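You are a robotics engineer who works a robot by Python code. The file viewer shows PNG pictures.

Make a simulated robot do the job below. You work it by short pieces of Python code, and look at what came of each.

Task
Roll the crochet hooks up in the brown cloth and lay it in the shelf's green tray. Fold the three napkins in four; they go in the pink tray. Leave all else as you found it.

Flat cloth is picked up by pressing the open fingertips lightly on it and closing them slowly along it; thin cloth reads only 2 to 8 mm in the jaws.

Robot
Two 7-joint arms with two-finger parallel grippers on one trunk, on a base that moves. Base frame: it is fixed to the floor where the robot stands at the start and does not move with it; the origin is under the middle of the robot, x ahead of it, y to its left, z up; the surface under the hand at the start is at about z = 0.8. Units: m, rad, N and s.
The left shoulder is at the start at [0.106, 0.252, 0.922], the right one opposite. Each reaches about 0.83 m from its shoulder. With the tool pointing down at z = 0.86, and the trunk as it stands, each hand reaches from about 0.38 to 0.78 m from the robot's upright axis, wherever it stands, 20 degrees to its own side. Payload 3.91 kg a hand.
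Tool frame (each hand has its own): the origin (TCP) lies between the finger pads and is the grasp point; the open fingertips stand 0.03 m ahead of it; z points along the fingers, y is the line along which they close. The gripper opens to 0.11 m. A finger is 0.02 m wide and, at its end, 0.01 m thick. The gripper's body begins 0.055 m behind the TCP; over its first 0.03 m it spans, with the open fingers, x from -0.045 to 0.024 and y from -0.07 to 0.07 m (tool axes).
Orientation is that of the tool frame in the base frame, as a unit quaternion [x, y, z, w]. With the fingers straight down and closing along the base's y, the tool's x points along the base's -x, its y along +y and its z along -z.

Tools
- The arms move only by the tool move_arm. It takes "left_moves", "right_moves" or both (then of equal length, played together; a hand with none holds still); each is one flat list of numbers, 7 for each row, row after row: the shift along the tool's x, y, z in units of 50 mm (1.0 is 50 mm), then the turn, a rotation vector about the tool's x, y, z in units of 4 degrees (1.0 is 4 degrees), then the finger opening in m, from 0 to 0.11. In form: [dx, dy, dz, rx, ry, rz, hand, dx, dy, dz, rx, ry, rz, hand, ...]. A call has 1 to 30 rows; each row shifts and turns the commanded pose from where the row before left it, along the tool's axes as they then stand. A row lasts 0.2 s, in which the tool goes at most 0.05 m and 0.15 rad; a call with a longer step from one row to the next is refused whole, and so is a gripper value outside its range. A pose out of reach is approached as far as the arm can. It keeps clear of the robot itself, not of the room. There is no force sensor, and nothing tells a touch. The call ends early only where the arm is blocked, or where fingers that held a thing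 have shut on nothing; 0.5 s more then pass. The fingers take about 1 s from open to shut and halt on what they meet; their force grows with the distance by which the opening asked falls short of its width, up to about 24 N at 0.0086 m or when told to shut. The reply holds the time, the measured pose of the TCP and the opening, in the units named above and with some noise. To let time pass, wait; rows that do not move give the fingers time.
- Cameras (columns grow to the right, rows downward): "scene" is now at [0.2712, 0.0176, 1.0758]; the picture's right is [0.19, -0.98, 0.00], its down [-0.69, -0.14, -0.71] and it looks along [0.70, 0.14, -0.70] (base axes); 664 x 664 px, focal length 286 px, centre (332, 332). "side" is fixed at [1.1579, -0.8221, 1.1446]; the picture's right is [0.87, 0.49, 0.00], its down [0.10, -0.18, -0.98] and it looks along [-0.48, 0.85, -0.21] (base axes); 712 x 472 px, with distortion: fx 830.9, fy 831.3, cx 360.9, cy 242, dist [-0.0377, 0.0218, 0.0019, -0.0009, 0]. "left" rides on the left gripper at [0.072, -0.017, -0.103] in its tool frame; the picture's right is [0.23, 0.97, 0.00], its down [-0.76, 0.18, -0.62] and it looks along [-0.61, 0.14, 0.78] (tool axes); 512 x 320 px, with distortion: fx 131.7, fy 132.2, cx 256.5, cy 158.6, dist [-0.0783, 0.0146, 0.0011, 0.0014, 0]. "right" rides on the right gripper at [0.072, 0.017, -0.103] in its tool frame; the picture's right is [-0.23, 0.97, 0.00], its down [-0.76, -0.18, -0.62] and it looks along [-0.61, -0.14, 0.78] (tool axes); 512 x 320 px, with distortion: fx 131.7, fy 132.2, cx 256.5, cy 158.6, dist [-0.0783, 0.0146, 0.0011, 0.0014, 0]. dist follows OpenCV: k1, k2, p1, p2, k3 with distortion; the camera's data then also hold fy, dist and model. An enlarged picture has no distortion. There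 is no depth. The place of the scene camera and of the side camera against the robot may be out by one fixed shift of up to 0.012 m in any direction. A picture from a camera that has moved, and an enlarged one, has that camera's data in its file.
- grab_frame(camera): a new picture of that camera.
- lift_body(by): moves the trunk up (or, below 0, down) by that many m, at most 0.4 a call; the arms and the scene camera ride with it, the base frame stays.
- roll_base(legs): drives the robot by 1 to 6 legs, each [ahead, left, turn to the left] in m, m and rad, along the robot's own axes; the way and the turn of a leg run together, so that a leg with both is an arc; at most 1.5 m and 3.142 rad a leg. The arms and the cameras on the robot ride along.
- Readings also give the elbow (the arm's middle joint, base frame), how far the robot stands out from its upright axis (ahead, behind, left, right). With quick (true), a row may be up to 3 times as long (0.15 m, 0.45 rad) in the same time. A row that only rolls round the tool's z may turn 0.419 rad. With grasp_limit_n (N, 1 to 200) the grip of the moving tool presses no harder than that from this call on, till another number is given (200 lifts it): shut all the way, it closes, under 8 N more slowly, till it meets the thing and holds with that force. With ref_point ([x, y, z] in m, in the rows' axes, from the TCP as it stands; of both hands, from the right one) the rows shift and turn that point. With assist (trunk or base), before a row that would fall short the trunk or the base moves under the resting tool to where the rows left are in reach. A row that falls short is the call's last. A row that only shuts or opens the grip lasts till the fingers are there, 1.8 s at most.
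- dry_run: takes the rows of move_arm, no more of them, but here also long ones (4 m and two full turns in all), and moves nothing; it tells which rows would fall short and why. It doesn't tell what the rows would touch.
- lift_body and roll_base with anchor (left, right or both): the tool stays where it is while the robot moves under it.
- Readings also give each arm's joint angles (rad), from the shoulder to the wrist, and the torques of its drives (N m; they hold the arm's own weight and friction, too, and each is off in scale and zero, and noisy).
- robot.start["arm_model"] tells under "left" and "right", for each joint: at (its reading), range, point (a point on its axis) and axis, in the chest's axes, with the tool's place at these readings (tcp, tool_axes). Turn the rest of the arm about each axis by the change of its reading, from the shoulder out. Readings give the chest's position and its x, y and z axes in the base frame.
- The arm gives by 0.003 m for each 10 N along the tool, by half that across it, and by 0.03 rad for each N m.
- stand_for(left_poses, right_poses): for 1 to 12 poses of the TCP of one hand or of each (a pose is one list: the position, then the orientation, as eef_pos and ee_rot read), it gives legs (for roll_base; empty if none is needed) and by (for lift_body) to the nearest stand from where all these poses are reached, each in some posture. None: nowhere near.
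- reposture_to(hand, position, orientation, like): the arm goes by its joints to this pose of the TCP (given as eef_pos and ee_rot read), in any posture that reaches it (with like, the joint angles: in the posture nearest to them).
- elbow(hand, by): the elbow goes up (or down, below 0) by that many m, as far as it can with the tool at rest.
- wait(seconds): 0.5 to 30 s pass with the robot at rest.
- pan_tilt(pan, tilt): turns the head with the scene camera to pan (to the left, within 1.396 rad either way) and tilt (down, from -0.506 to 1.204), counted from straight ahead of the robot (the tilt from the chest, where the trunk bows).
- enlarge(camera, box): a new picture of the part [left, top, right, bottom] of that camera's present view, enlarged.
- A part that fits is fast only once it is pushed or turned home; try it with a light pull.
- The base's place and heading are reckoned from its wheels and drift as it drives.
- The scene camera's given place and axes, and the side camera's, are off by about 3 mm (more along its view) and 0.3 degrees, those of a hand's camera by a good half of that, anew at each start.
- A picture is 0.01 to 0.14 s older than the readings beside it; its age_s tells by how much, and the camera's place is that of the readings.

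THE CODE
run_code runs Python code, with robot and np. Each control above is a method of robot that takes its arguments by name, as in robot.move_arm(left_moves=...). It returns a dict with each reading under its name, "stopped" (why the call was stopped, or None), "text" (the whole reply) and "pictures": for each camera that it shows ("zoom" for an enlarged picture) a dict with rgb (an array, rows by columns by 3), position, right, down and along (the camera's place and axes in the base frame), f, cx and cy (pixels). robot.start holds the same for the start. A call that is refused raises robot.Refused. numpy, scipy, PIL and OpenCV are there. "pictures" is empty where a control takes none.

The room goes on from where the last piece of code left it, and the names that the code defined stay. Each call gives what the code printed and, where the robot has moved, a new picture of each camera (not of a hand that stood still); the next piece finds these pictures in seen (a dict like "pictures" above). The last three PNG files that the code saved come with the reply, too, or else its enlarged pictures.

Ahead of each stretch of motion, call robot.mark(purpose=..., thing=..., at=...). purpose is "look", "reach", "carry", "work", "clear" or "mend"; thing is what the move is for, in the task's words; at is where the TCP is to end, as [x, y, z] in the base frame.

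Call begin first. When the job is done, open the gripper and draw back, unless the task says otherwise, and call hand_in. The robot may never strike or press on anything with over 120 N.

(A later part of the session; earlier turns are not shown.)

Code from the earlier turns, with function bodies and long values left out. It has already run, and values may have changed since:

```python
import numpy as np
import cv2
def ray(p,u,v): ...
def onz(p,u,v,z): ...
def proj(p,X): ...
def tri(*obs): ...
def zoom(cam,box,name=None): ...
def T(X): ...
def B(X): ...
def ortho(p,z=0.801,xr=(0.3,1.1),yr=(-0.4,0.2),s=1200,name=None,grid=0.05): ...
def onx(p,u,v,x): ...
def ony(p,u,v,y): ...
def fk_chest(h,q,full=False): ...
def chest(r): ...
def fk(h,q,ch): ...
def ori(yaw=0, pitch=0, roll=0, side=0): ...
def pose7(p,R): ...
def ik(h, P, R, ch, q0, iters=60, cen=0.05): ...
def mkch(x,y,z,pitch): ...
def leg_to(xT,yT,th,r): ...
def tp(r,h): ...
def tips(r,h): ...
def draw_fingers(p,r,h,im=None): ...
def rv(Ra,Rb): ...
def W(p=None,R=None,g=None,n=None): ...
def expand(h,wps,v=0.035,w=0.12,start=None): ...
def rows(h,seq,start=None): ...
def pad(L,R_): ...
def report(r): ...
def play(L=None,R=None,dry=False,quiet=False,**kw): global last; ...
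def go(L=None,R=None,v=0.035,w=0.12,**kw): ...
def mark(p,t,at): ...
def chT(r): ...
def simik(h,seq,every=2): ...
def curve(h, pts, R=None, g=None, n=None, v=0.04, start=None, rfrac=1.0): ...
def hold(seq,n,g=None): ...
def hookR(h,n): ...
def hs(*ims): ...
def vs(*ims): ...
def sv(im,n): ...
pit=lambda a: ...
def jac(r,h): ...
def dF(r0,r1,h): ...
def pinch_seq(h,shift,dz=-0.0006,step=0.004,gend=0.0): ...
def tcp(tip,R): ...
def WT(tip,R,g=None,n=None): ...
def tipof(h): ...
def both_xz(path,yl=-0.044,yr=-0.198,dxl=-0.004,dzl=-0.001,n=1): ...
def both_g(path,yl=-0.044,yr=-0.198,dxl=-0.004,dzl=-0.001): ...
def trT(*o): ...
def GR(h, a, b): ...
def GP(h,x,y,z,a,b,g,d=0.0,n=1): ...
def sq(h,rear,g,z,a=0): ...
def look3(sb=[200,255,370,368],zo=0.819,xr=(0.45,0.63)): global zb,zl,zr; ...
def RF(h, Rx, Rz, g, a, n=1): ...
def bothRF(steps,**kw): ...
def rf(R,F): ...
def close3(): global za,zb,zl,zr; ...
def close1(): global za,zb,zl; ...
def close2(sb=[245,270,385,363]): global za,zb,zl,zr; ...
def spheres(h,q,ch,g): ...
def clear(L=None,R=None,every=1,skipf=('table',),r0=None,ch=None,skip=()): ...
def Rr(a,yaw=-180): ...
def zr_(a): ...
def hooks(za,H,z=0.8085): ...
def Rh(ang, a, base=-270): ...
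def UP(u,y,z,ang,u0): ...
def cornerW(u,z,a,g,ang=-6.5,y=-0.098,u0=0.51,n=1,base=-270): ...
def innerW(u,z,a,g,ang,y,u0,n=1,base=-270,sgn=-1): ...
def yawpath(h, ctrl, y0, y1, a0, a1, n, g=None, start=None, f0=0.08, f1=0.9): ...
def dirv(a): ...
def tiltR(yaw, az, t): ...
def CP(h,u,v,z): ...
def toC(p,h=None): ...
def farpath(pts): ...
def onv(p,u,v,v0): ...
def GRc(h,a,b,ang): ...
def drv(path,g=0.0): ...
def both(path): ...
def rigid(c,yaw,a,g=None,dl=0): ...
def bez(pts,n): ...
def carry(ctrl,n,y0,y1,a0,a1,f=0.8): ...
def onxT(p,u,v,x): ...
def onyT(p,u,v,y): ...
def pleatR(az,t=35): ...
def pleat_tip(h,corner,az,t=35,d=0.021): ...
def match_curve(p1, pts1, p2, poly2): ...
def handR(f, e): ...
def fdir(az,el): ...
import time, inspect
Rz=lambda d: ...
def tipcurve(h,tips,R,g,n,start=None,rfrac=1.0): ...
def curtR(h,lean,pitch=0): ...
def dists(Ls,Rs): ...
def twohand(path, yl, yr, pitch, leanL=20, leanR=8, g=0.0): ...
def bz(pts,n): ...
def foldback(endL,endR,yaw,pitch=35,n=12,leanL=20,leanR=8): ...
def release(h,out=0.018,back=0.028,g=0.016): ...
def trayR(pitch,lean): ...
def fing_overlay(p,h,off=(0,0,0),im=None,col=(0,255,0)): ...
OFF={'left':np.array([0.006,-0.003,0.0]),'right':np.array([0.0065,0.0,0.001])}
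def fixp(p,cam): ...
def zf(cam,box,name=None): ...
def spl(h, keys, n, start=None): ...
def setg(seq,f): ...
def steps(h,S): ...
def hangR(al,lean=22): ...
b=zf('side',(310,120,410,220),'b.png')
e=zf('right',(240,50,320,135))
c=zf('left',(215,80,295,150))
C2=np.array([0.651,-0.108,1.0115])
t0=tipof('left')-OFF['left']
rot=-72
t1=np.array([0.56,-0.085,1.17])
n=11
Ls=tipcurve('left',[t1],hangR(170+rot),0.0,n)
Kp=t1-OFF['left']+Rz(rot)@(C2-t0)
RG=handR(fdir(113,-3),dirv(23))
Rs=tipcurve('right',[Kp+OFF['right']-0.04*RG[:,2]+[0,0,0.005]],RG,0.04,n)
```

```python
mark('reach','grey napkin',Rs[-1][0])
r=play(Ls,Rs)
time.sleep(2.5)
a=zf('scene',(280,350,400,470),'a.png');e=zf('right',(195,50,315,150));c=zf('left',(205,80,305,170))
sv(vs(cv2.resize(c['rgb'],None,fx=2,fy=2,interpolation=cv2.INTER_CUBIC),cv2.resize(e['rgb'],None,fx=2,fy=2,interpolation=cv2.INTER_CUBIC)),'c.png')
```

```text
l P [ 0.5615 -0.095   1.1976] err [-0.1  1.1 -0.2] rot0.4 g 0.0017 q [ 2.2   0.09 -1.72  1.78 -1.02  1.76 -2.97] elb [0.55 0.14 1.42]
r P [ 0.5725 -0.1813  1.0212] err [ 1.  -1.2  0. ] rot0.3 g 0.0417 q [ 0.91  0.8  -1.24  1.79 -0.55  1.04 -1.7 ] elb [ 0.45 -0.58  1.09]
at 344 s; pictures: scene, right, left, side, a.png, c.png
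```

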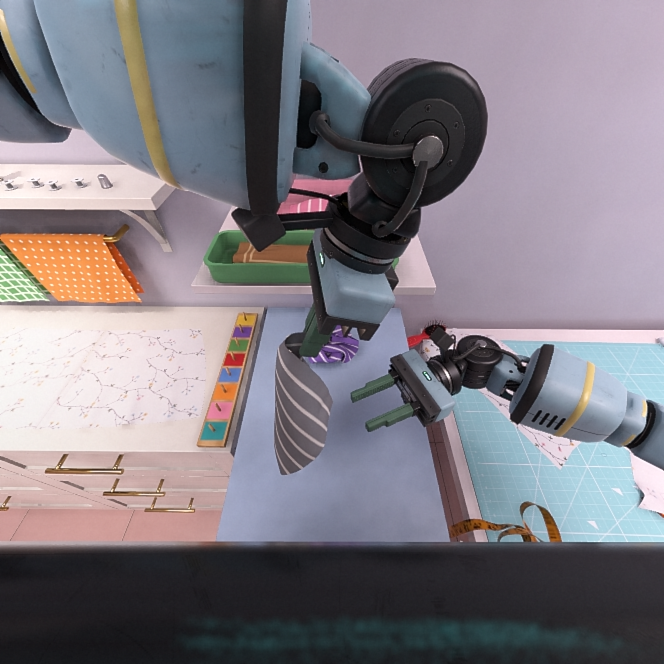

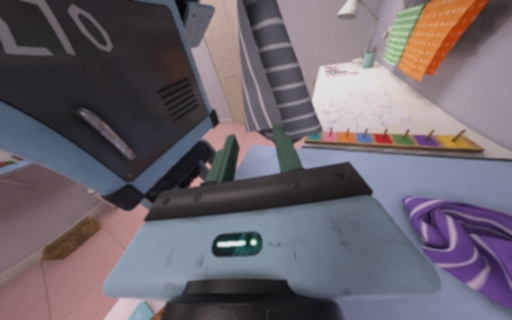

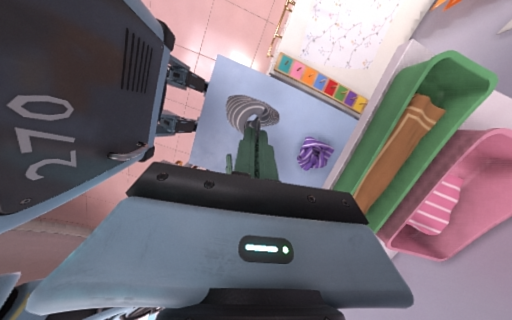

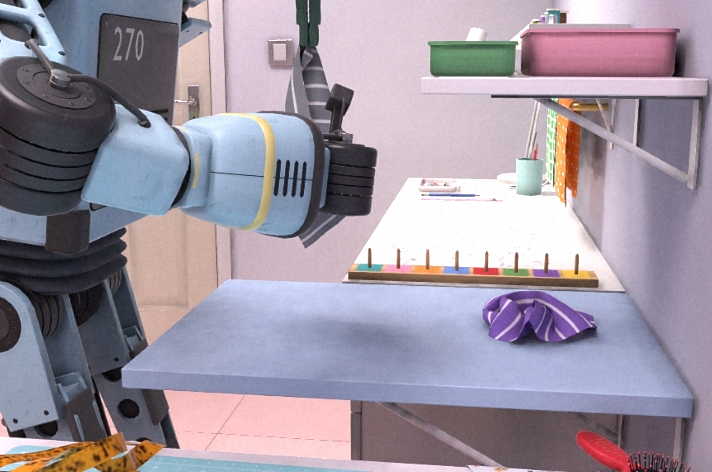

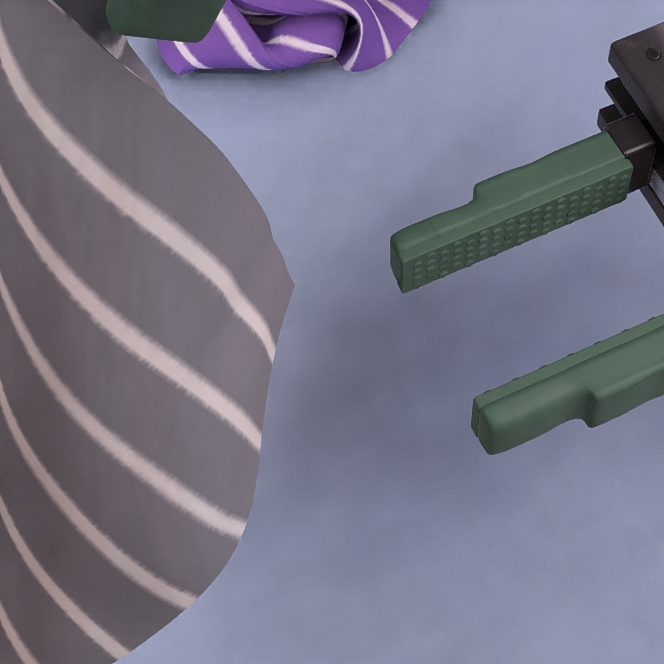

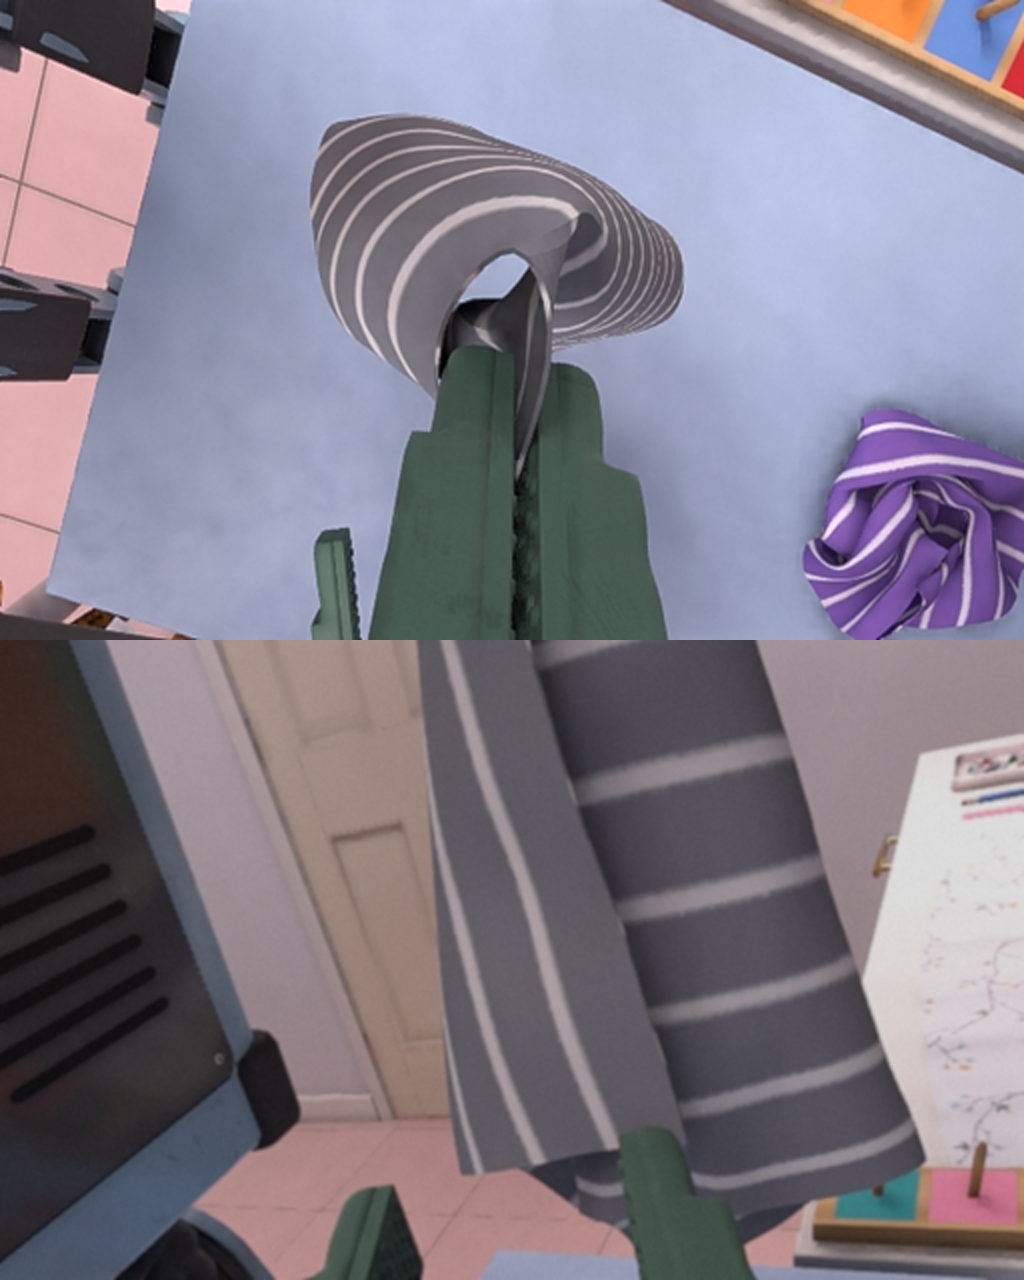

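```python
for p,q in [((294,287),(686,503)),((273,352),(610,507)),((260,437),(535,523)),((243,531),(475,532))]: print(trT((a,*p),(e,q[0]/2,q[1]/2)))
ims=[]
for k in range(4):
    r=robot.wait(seconds=0.5);ims.append(cv2.resize(zoom('scene',(260,330,400,490))['rgb'],None,fx=0.5,fy=0.5,interpolation=cv2.INTER_AREA))
last=r
sv(hs(*ims),'a.png')
```

```text
(array([ 0.575 , -0.1133,  1.0072]), [0.0003, 0.0003])
(array([ 0.5555, -0.1079,  1.0035]), [0.0013, 0.0013])
(array([ 0.5329, -0.1047,  0.997 ]), [0.0016, 0.0016])
(array([ 0.5099, -0.0999,  0.9903]), [0.0009, 0.0009])
at 348 s; pictures: scene, side, a.png
```

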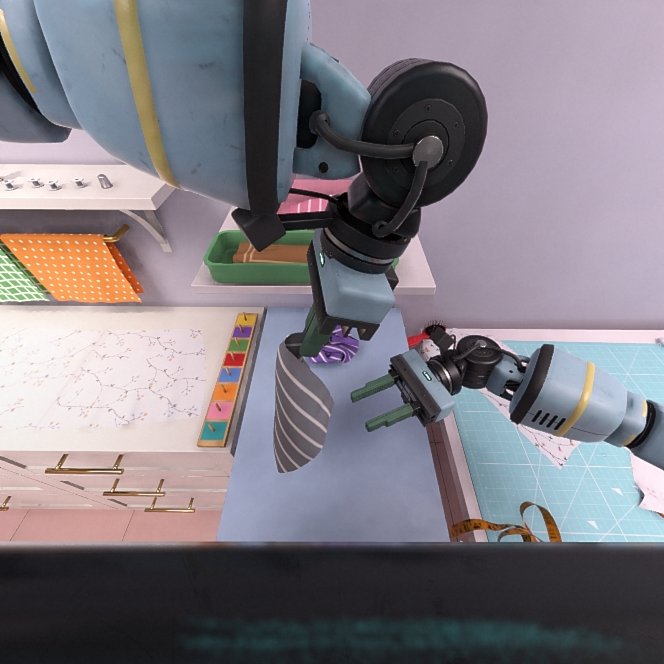

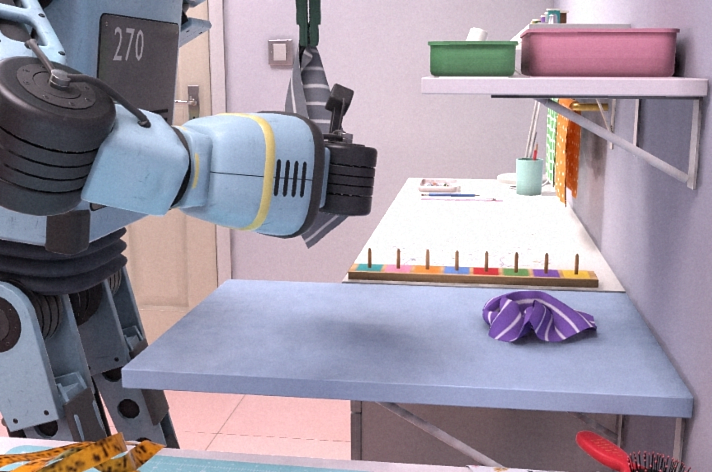

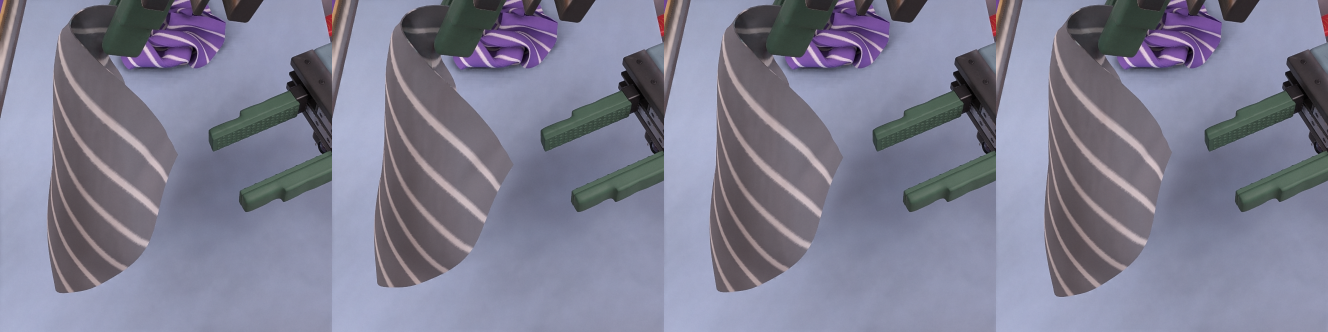

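```python
a=zf('scene',(280,350,400,470),'a.png');e=zf('right',(215,60,315,150));sv(cv2.resize(e['rgb'],None,fx=2,fy=2,interpolation=cv2.INTER_CUBIC),'c.png')
K=np.array([0.570,-0.116,1.0075])+OFF['right']
for az in (138,145,152):
    RG=handR(fdir(az,-3),dirv(az-90));g1=K+0.022*RG[:,2]+[0,0,0.005]
    Rs=tipcurve('right',[g1-0.06*RG[:,2],g1],RG,0.04,8);print(az,np.round(clear(None,Rs)['right'],2));play(None,Rs,dry=True)
```

```text
{('right', 'shelf'): (np.float64(0.015), 4, 'cam'), ('right', 'brR'): (np.float64(0.039), 7, 'wrist'), ('right', 'green'): (np.float64(0.032), 4, 'cam')} jointmargin {'right': np.float64(0.54)}
138 [ 1.09  0.43 -1.35  1.38 -0.57  1.46 -1.72]
8 rows: every row is in reach
{('right', 'shelf'): (np.float64(0.008), 4, 'cam'), ('right', 'brR'): (np.float64(0.029), 6, 'wrist'), ('right', 'green'): (np.float64(0.026), 4, 'cam')} jointmargin {'right': np.float64(0.42)}
145 [ 1.15  0.36 -1.43  1.28 -0.53  1.58 -1.77]
8 rows: every row is in reach
{('right', 'shelf'): (np.float64(0.002), 7, 'fore'), ('right', 'brR'): (np.float64(0.023), 5, 'wrist'), ('right', 'green'): (np.float64(0.021), 4, 'cam')} jointmargin {'right': np.float64(0.31)}
152 [ 1.22  0.29 -1.52  1.18 -0.48  1.7  -1.83]
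8 rows: every row is in reach
at 348 s; pictures: scene, side, a.png, c.png
```

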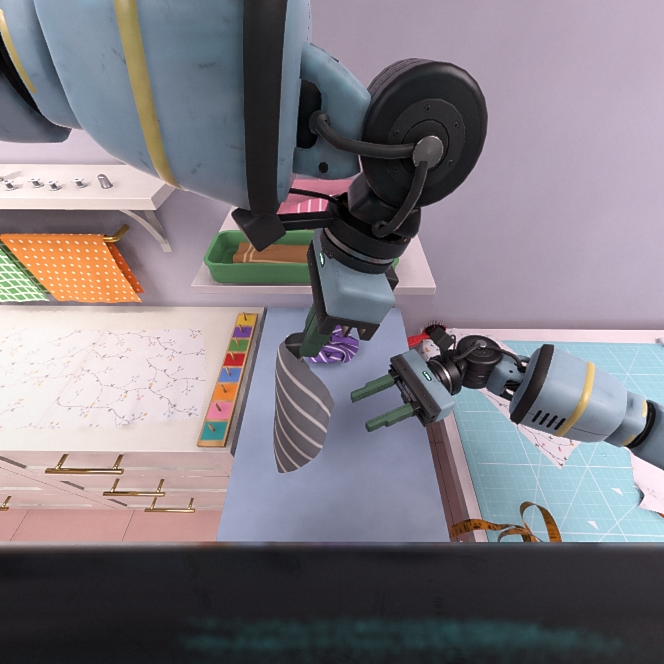

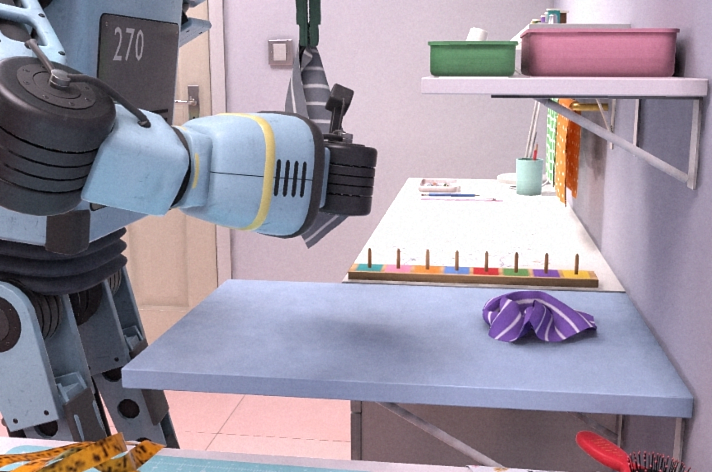

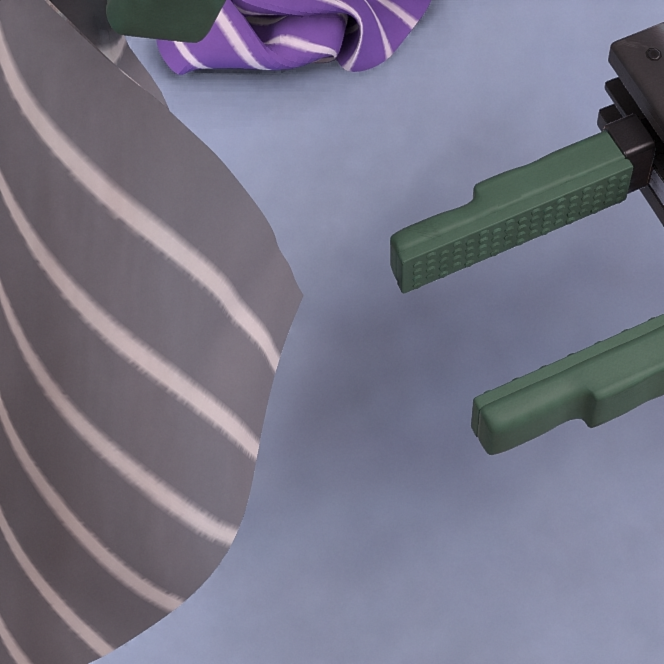

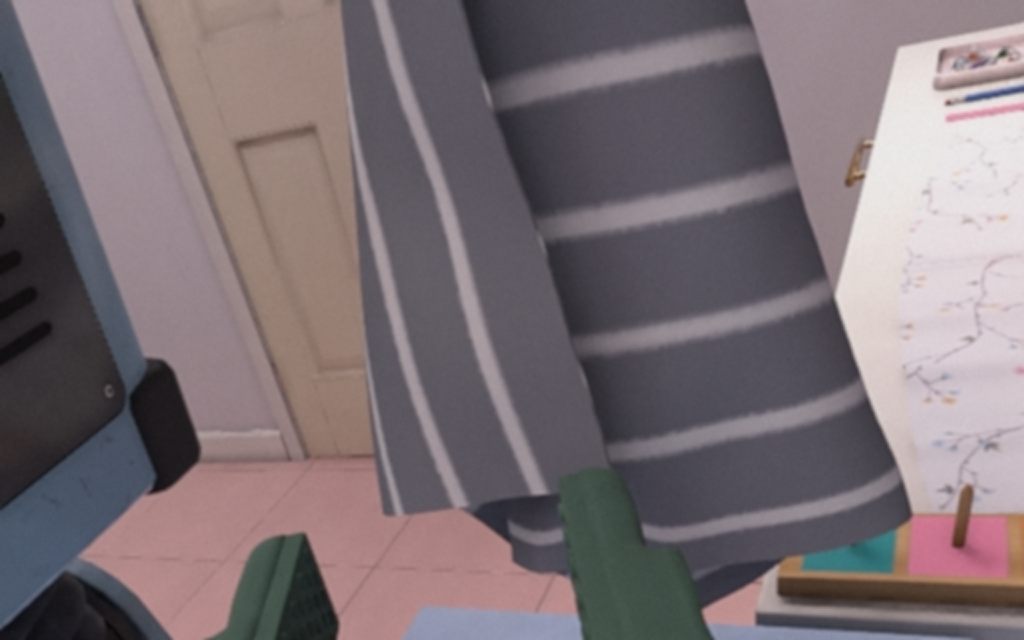

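```python
print('C2',trT((a,303,293),(e,308,244)),'s1',trT((a,279,362),(e,269,247)),'s2',trT((a,259,448),(e,230,253)))
for z in (0.96,0.967,0.975): print('C4',T(onz(e,257,285,z)),T(onz(e,320,293,z-0.002)),T(onz(e,455,257,z-0.004)))
c=zf('left',(225,95,295,140));sv(cv2.resize(c['rgb'],None,fx=2,fy=2,interpolation=cv2.INTER_CUBIC),'c.png')
im=ortho(c,0.965,(0.46,0.66),(-0.16,0.02),3000,'a.png',0.02)
b=zf('side',(270,30,360,260),'b.png')
```

```text
C2 (array([ 0.5722, -0.1161,  1.0085]), [0.0005, 0.0005]) s1 (array([ 0.553 , -0.1094,  1.0032]), [0.0008, 0.0008]) s2 (array([ 0.5306, -0.104 ,  0.9966]), [0.0008, 0.0008])
C4 [ 0.5277 -0.0795  0.96  ] [ 0.5637 -0.0815  0.958 ] [ 0.6256 -0.0424  0.956 ]
C4 [ 0.5324 -0.0889  0.967 ] [ 0.5665 -0.0907  0.965 ] [ 0.6254 -0.0534  0.963 ]
C4 [ 0.5378 -0.0997  0.975 ] [ 0.5698 -0.1012  0.973 ] [ 0.6252 -0.066   0.971 ]
at 348 s; pictures: c.png, a.png, b.png
```

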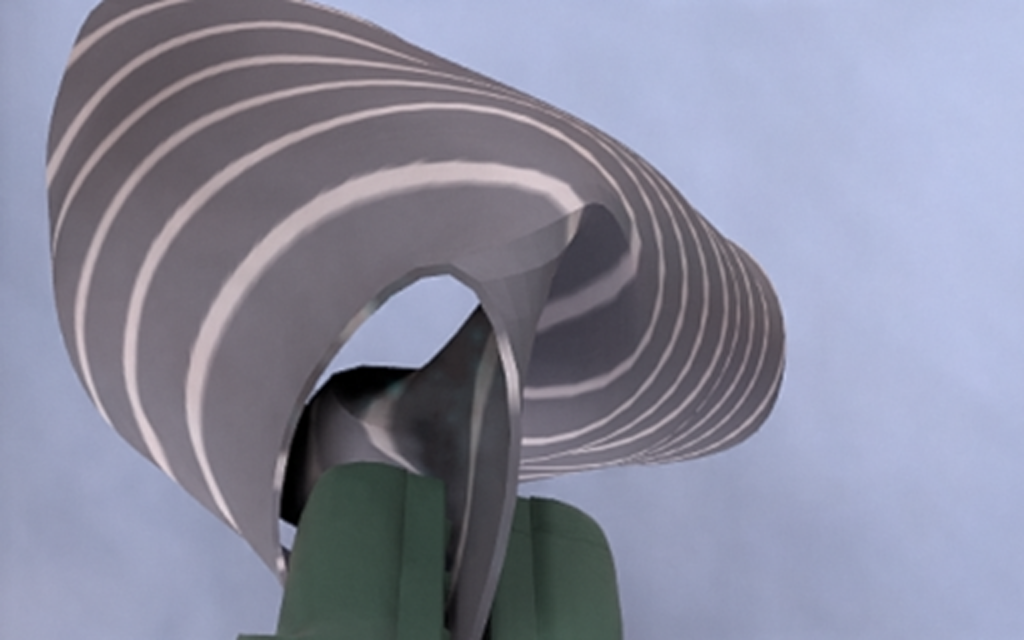

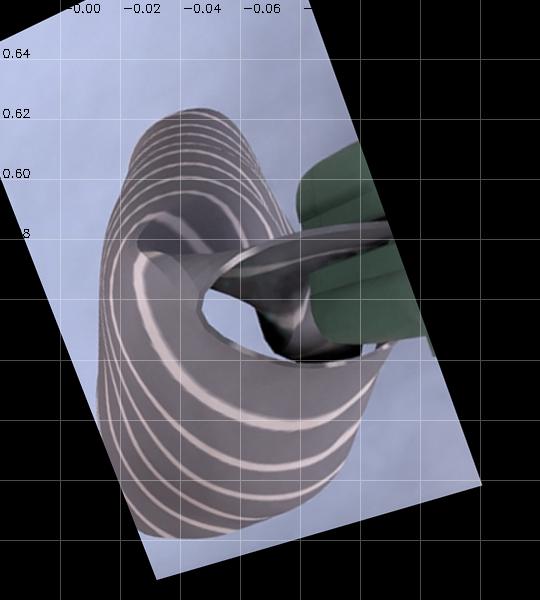

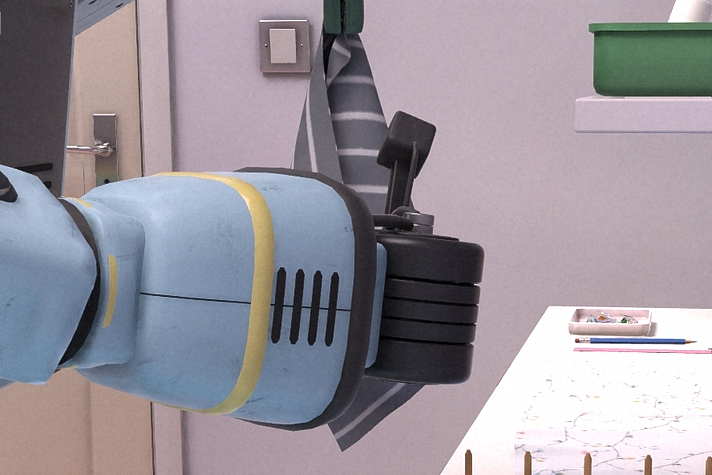

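```python
dz=-0.04
K=np.array([0.572,-0.116,1.0083+dz])+OFF['right']+[-0.001,0.001,0]
az=144;RG=handR(fdir(az,-3),dirv(az-90));eR=RG[:,1]
g1=K+0.023*RG[:,2]+[0,0,0.005]-0.009*eR
Rs=tipcurve('right',[g1-0.075*dirv(150)+[0,-0.01,0.005],g1-0.045*dirv(155),g1-0.03*dirv(155)],RG,0.034,7)
Ls=tipcurve('left',[tipof('left')+[0,0,dz]],None,0.0,7)
steps('right',Rs);clear(Ls,Rs);play(Ls,Rs,dry=True)
```

```text
right max step 0.017 rot 0.092
{('right', 'shelf'): (np.float64(0.021), 2, 'cam')} jointmargin {'left': np.float64(0.07), 'right': np.float64(0.33)}
7 rows: every row is in reach
at 348 s; pictures: scene, side
```

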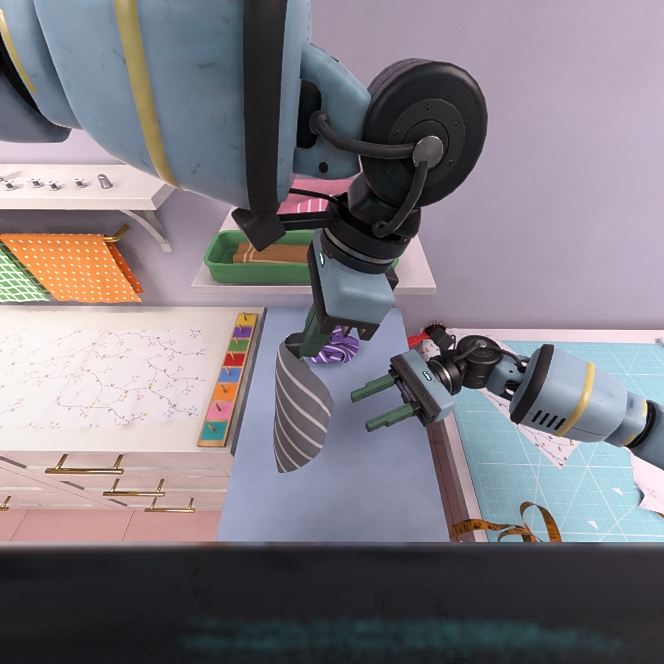

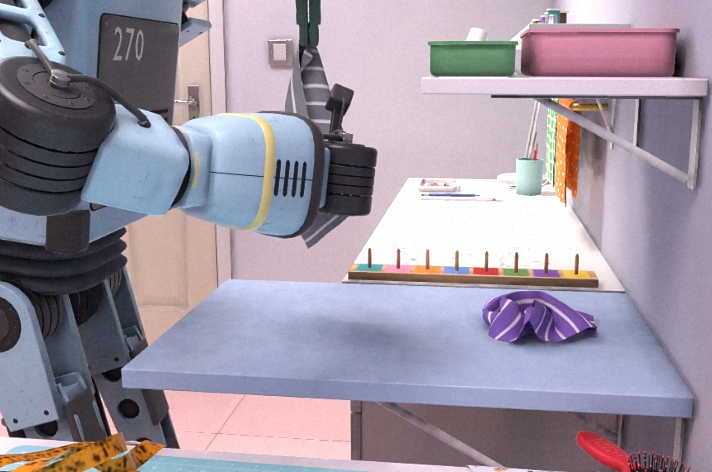

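```python
Rs=tipcurve('right',[tipof('right')+[0.008,-0.002,-0.045],g1-0.055*dirv(150),g1-0.03*dirv(155)],RG,0.034,8)
Ls=tipcurve('left',[tipof('left')+[0,0,dz]],None,0.0,8)
clear(Ls,Rs)
mark('reach','grey napkin',tcp(g1,RG))
r=play(Ls,Rs)
time.sleep(1.0)
a=zf('scene',(280,350,400,470),'a.png');e=zf('right',(200,70,310,160));sv(cv2.resize(e['rgb'],None,fx=2,fy=2,interpolation=cv2.INTER_CUBIC),'c.png')
```

```text
{('right', 'shelf'): (np.float64(0.033), 4, 'cam')} jointmargin {'left': np.float64(0.07), 'right': np.float64(0.33)}
l P [ 0.5614 -0.0953  1.158 ] err [-0.2  0.9  0.2] rot0.4 g 0.0017 q [ 2.14  0.08 -1.78  1.81 -1.08  1.69 -2.94] elb [0.56 0.14 1.4 ]
r P [ 0.6061 -0.1405  0.9744] err [ 1.1 -1.5 -0.3] rot0.8 g 0.0358 q [ 1.08  0.3  -1.36  1.07 -0.62  1.74 -1.84] elb [ 0.53 -0.44  1.08]
at 350 s; pictures: scene, right, left, side, a.png, c.png
```

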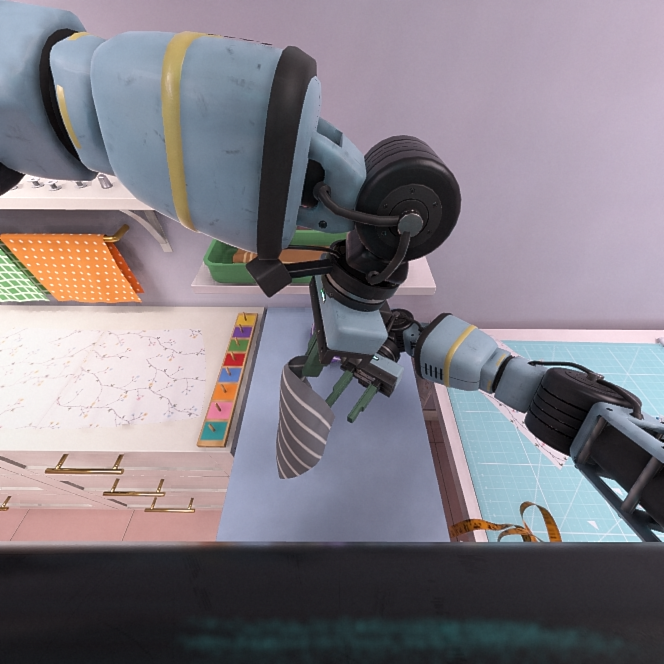

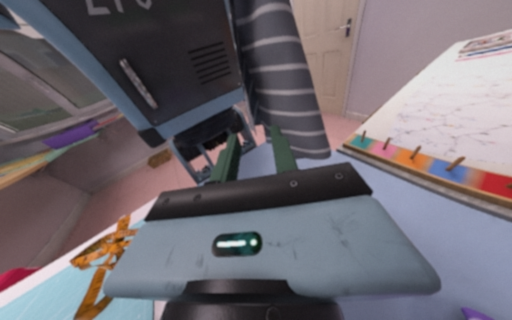

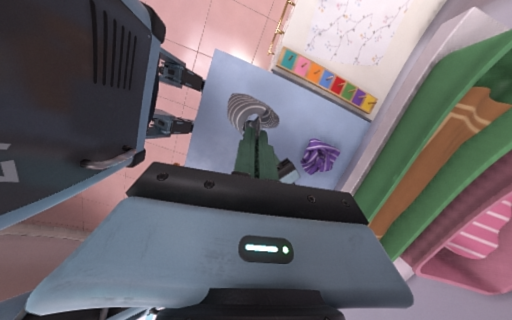

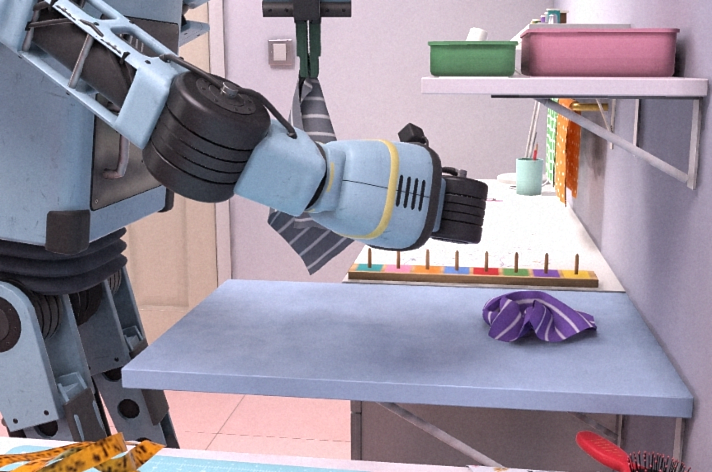

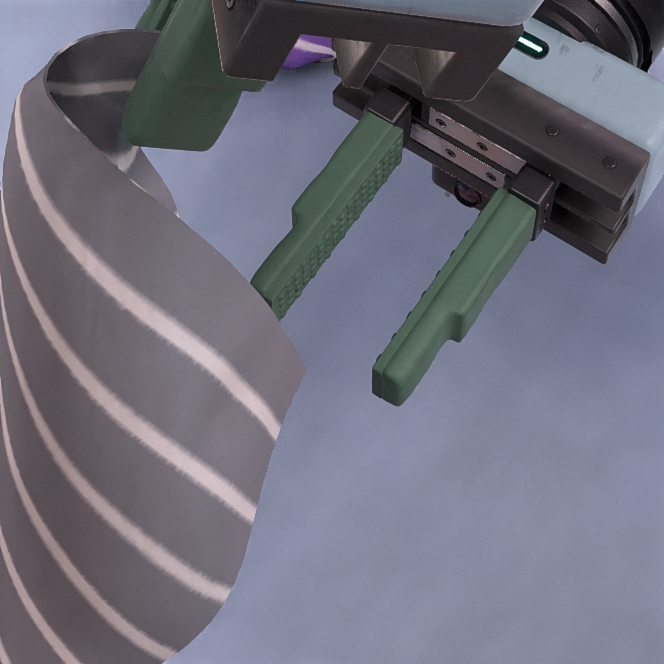

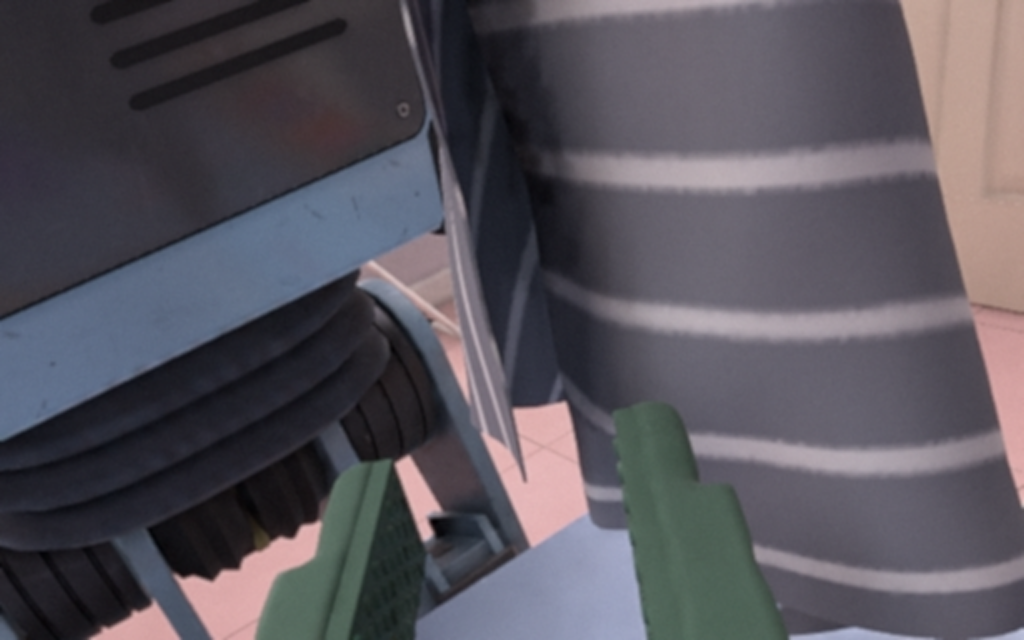

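```python
Kc,er=trT((a,306,371),(e,263,241));print(Kc,er,K-OFF['right'])
K=0.5*(K+Kc+OFF['right']+[-0.001,0.001,0])
g1=K+0.023*RG[:,2]+[0,0,0.005]-0.008*eR
Rs=tipcurve('right',[g1],RG,0.032,3);Rs+=[(Rs[-1][0],RG,0.0)]
r=play(None,Rs)
a=zf('scene',(280,350,400,470),'a.png');e=zf('right',(200,70,310,160));sv(cv2.resize(e['rgb'],None,fx=2,fy=2,interpolation=cv2.INTER_CUBIC),'c.png')
```

```text
[ 0.5676 -0.1178  0.9666] [0.0009, 0.0009] [ 0.571  -0.115   0.9683]
l P [ 0.5615 -0.0953  1.1581] err [-0.1  0.8  0.3] rot0.4 g 0.0017 q [ 2.14  0.08 -1.78  1.81 -1.08  1.69 -2.94] elb [0.56 0.14 1.4 ]
r P [ 0.5766 -0.1279  0.9737] err [ 0.3 -1.4 -0.1] rot0.6 g 0.0017 q [ 1.04  0.35 -1.36  1.22 -0.64  1.63 -1.8 ] elb [ 0.52 -0.45  1.07]
at 352 s; pictures: scene, right, side, a.png, c.png
```

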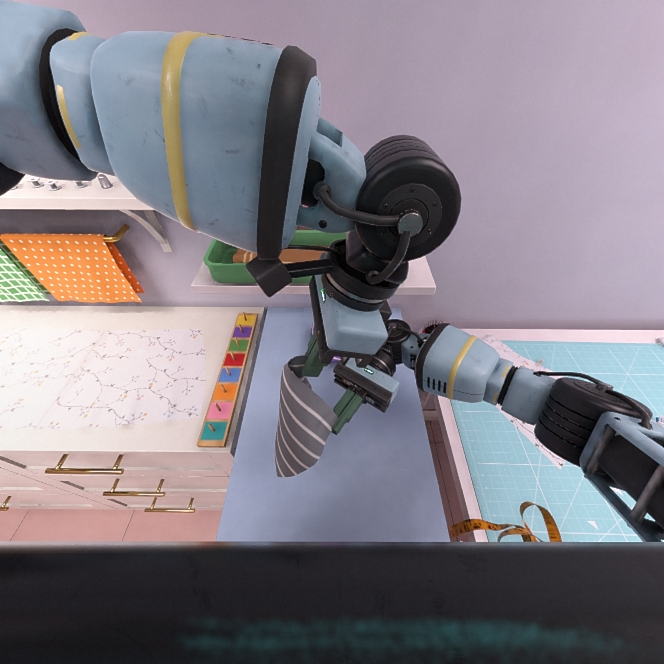

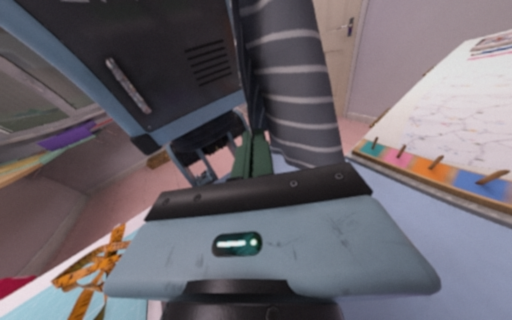

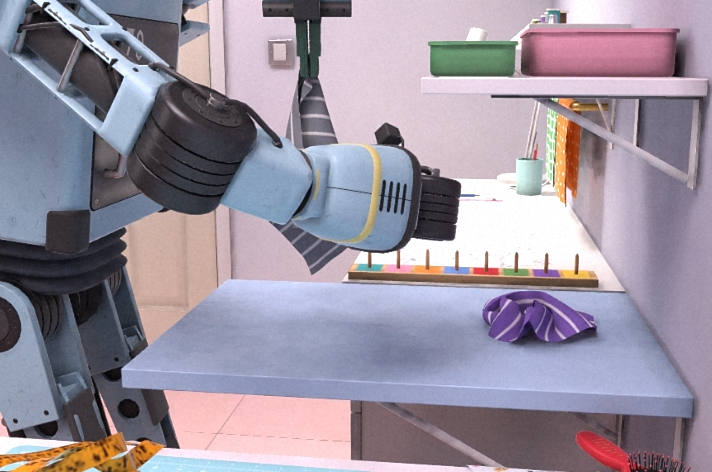

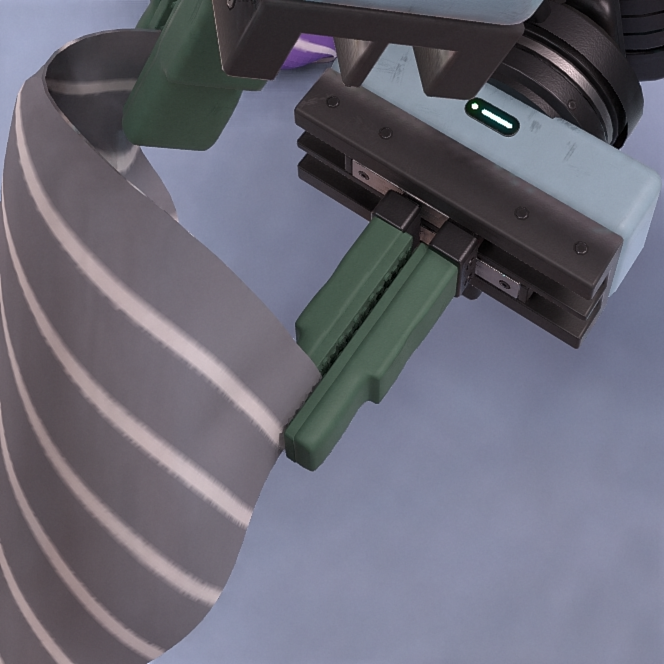

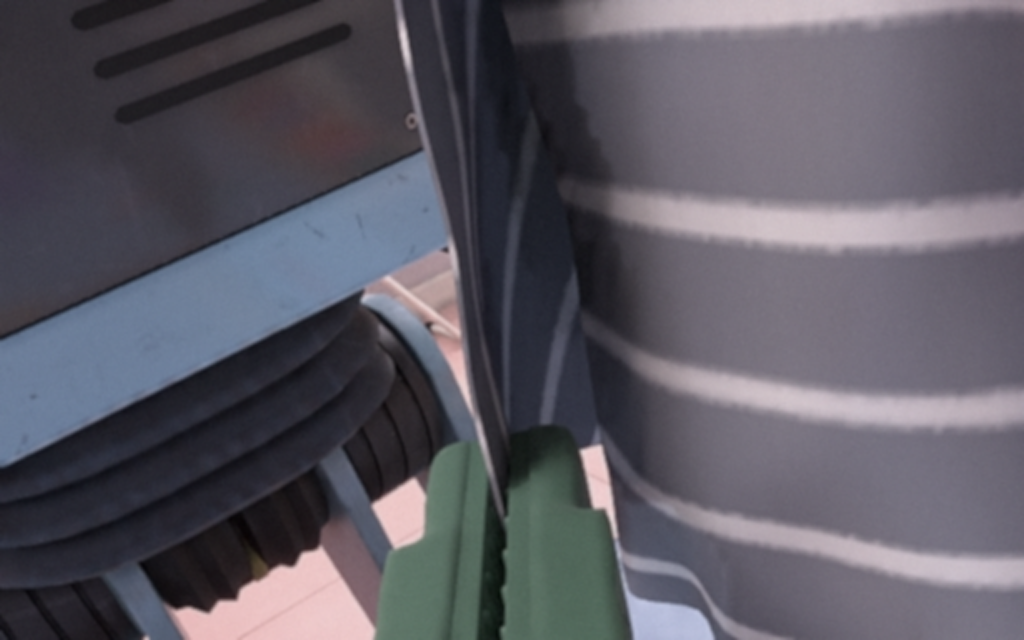

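```python
n=25
Ls=spl('left',[(8,(0.565,-0.055,1.115),hangR(150,18)),(17,(0.565,-0.025,1.085),hangR(218,10)),(25,(0.565,-0.015,1.07),curtR('left',5))],n)
Rs=spl('right',[(8,(0.555,-0.16,0.99),handR(fdir(110,-12),dirv(20))),(17,(0.563,-0.20,1.045),handR(fdir(92,-50),dirv(2))),(25,(0.563,-0.213,1.07),curtR('right',12))],n)
steps('left',Ls);steps('right',Rs);dists(Ls,Rs);clear(Ls,Rs);play(Ls,Rs,dry=True)
```

```text
left max step 0.006 rot 0.137
right max step 0.01 rot 0.088
[0.159 0.158 0.158 0.158 0.159 0.16  0.162 0.164 0.165 0.166 0.167 0.168 0.17  0.172 0.174 0.177 0.18  0.182 0.185 0.188 0.19  0.193 0.195 0.196
 0.198]
{} jointmargin {'left': np.float64(0.18), 'right': np.float64(0.18)}
25 rows: every row is in reach
at 352 s; pictures: scene, side
```

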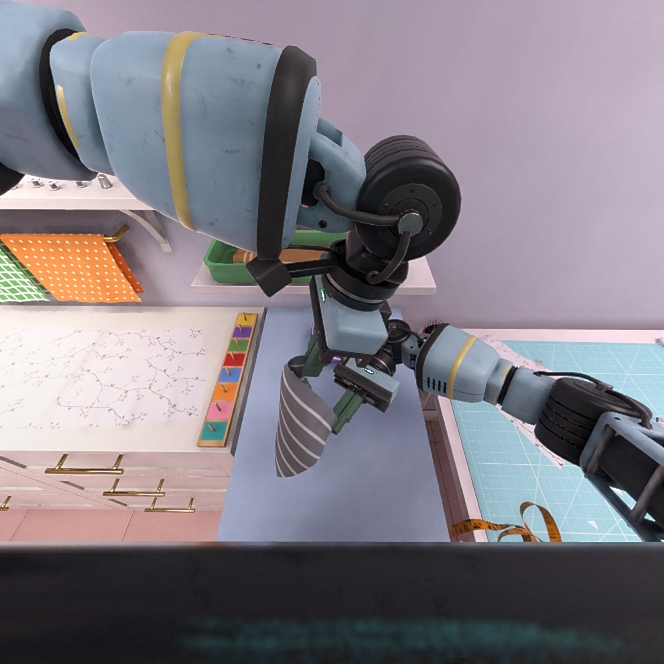

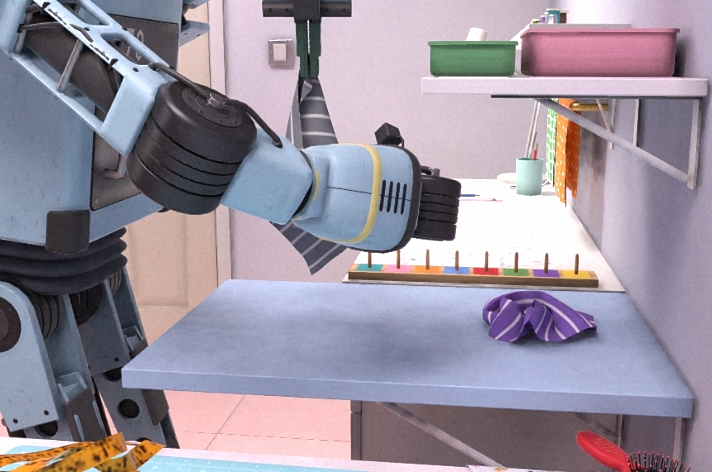

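```python
mark('work','grey napkin',Ls[-1][0])
r=play(Ls,Rs)
time.sleep(1.0)
a=zf('scene',(220,290,450,520),'a.png');b=zf('side',(200,80,460,330),'b.png')
c=zf('left',(190,0,330,140));e=zf('right',(180,0,320,140))
sv(vs(cv2.resize(c['rgb'],None,fx=2,fy=2,interpolation=cv2.INTER_CUBIC),cv2.resize(e['rgb'],None,fx=2,fy=2,interpolation=cv2.INTER_CUBIC)),'c.png')
```

```text
l P [ 0.5652 -0.0116  1.1   ] err [0.2 0.7 0.1] rot0.2 g 0.0017 q [ 2.45  0.42 -2.27  2.24 -1.13  0.86 -0.16] elb [0.5  0.25 1.46]
r P [ 0.5646 -0.2209  1.0994] err [ 1.6 -1.6  0.1] rot0.7 g 0.0017 q [ 1.78  0.74 -1.57  2.28 -1.48  1.36 -0.03] elb [ 0.53 -0.57  1.28]
at 359 s; pictures: scene, right, left, side, a.png, b.png, c.png
```

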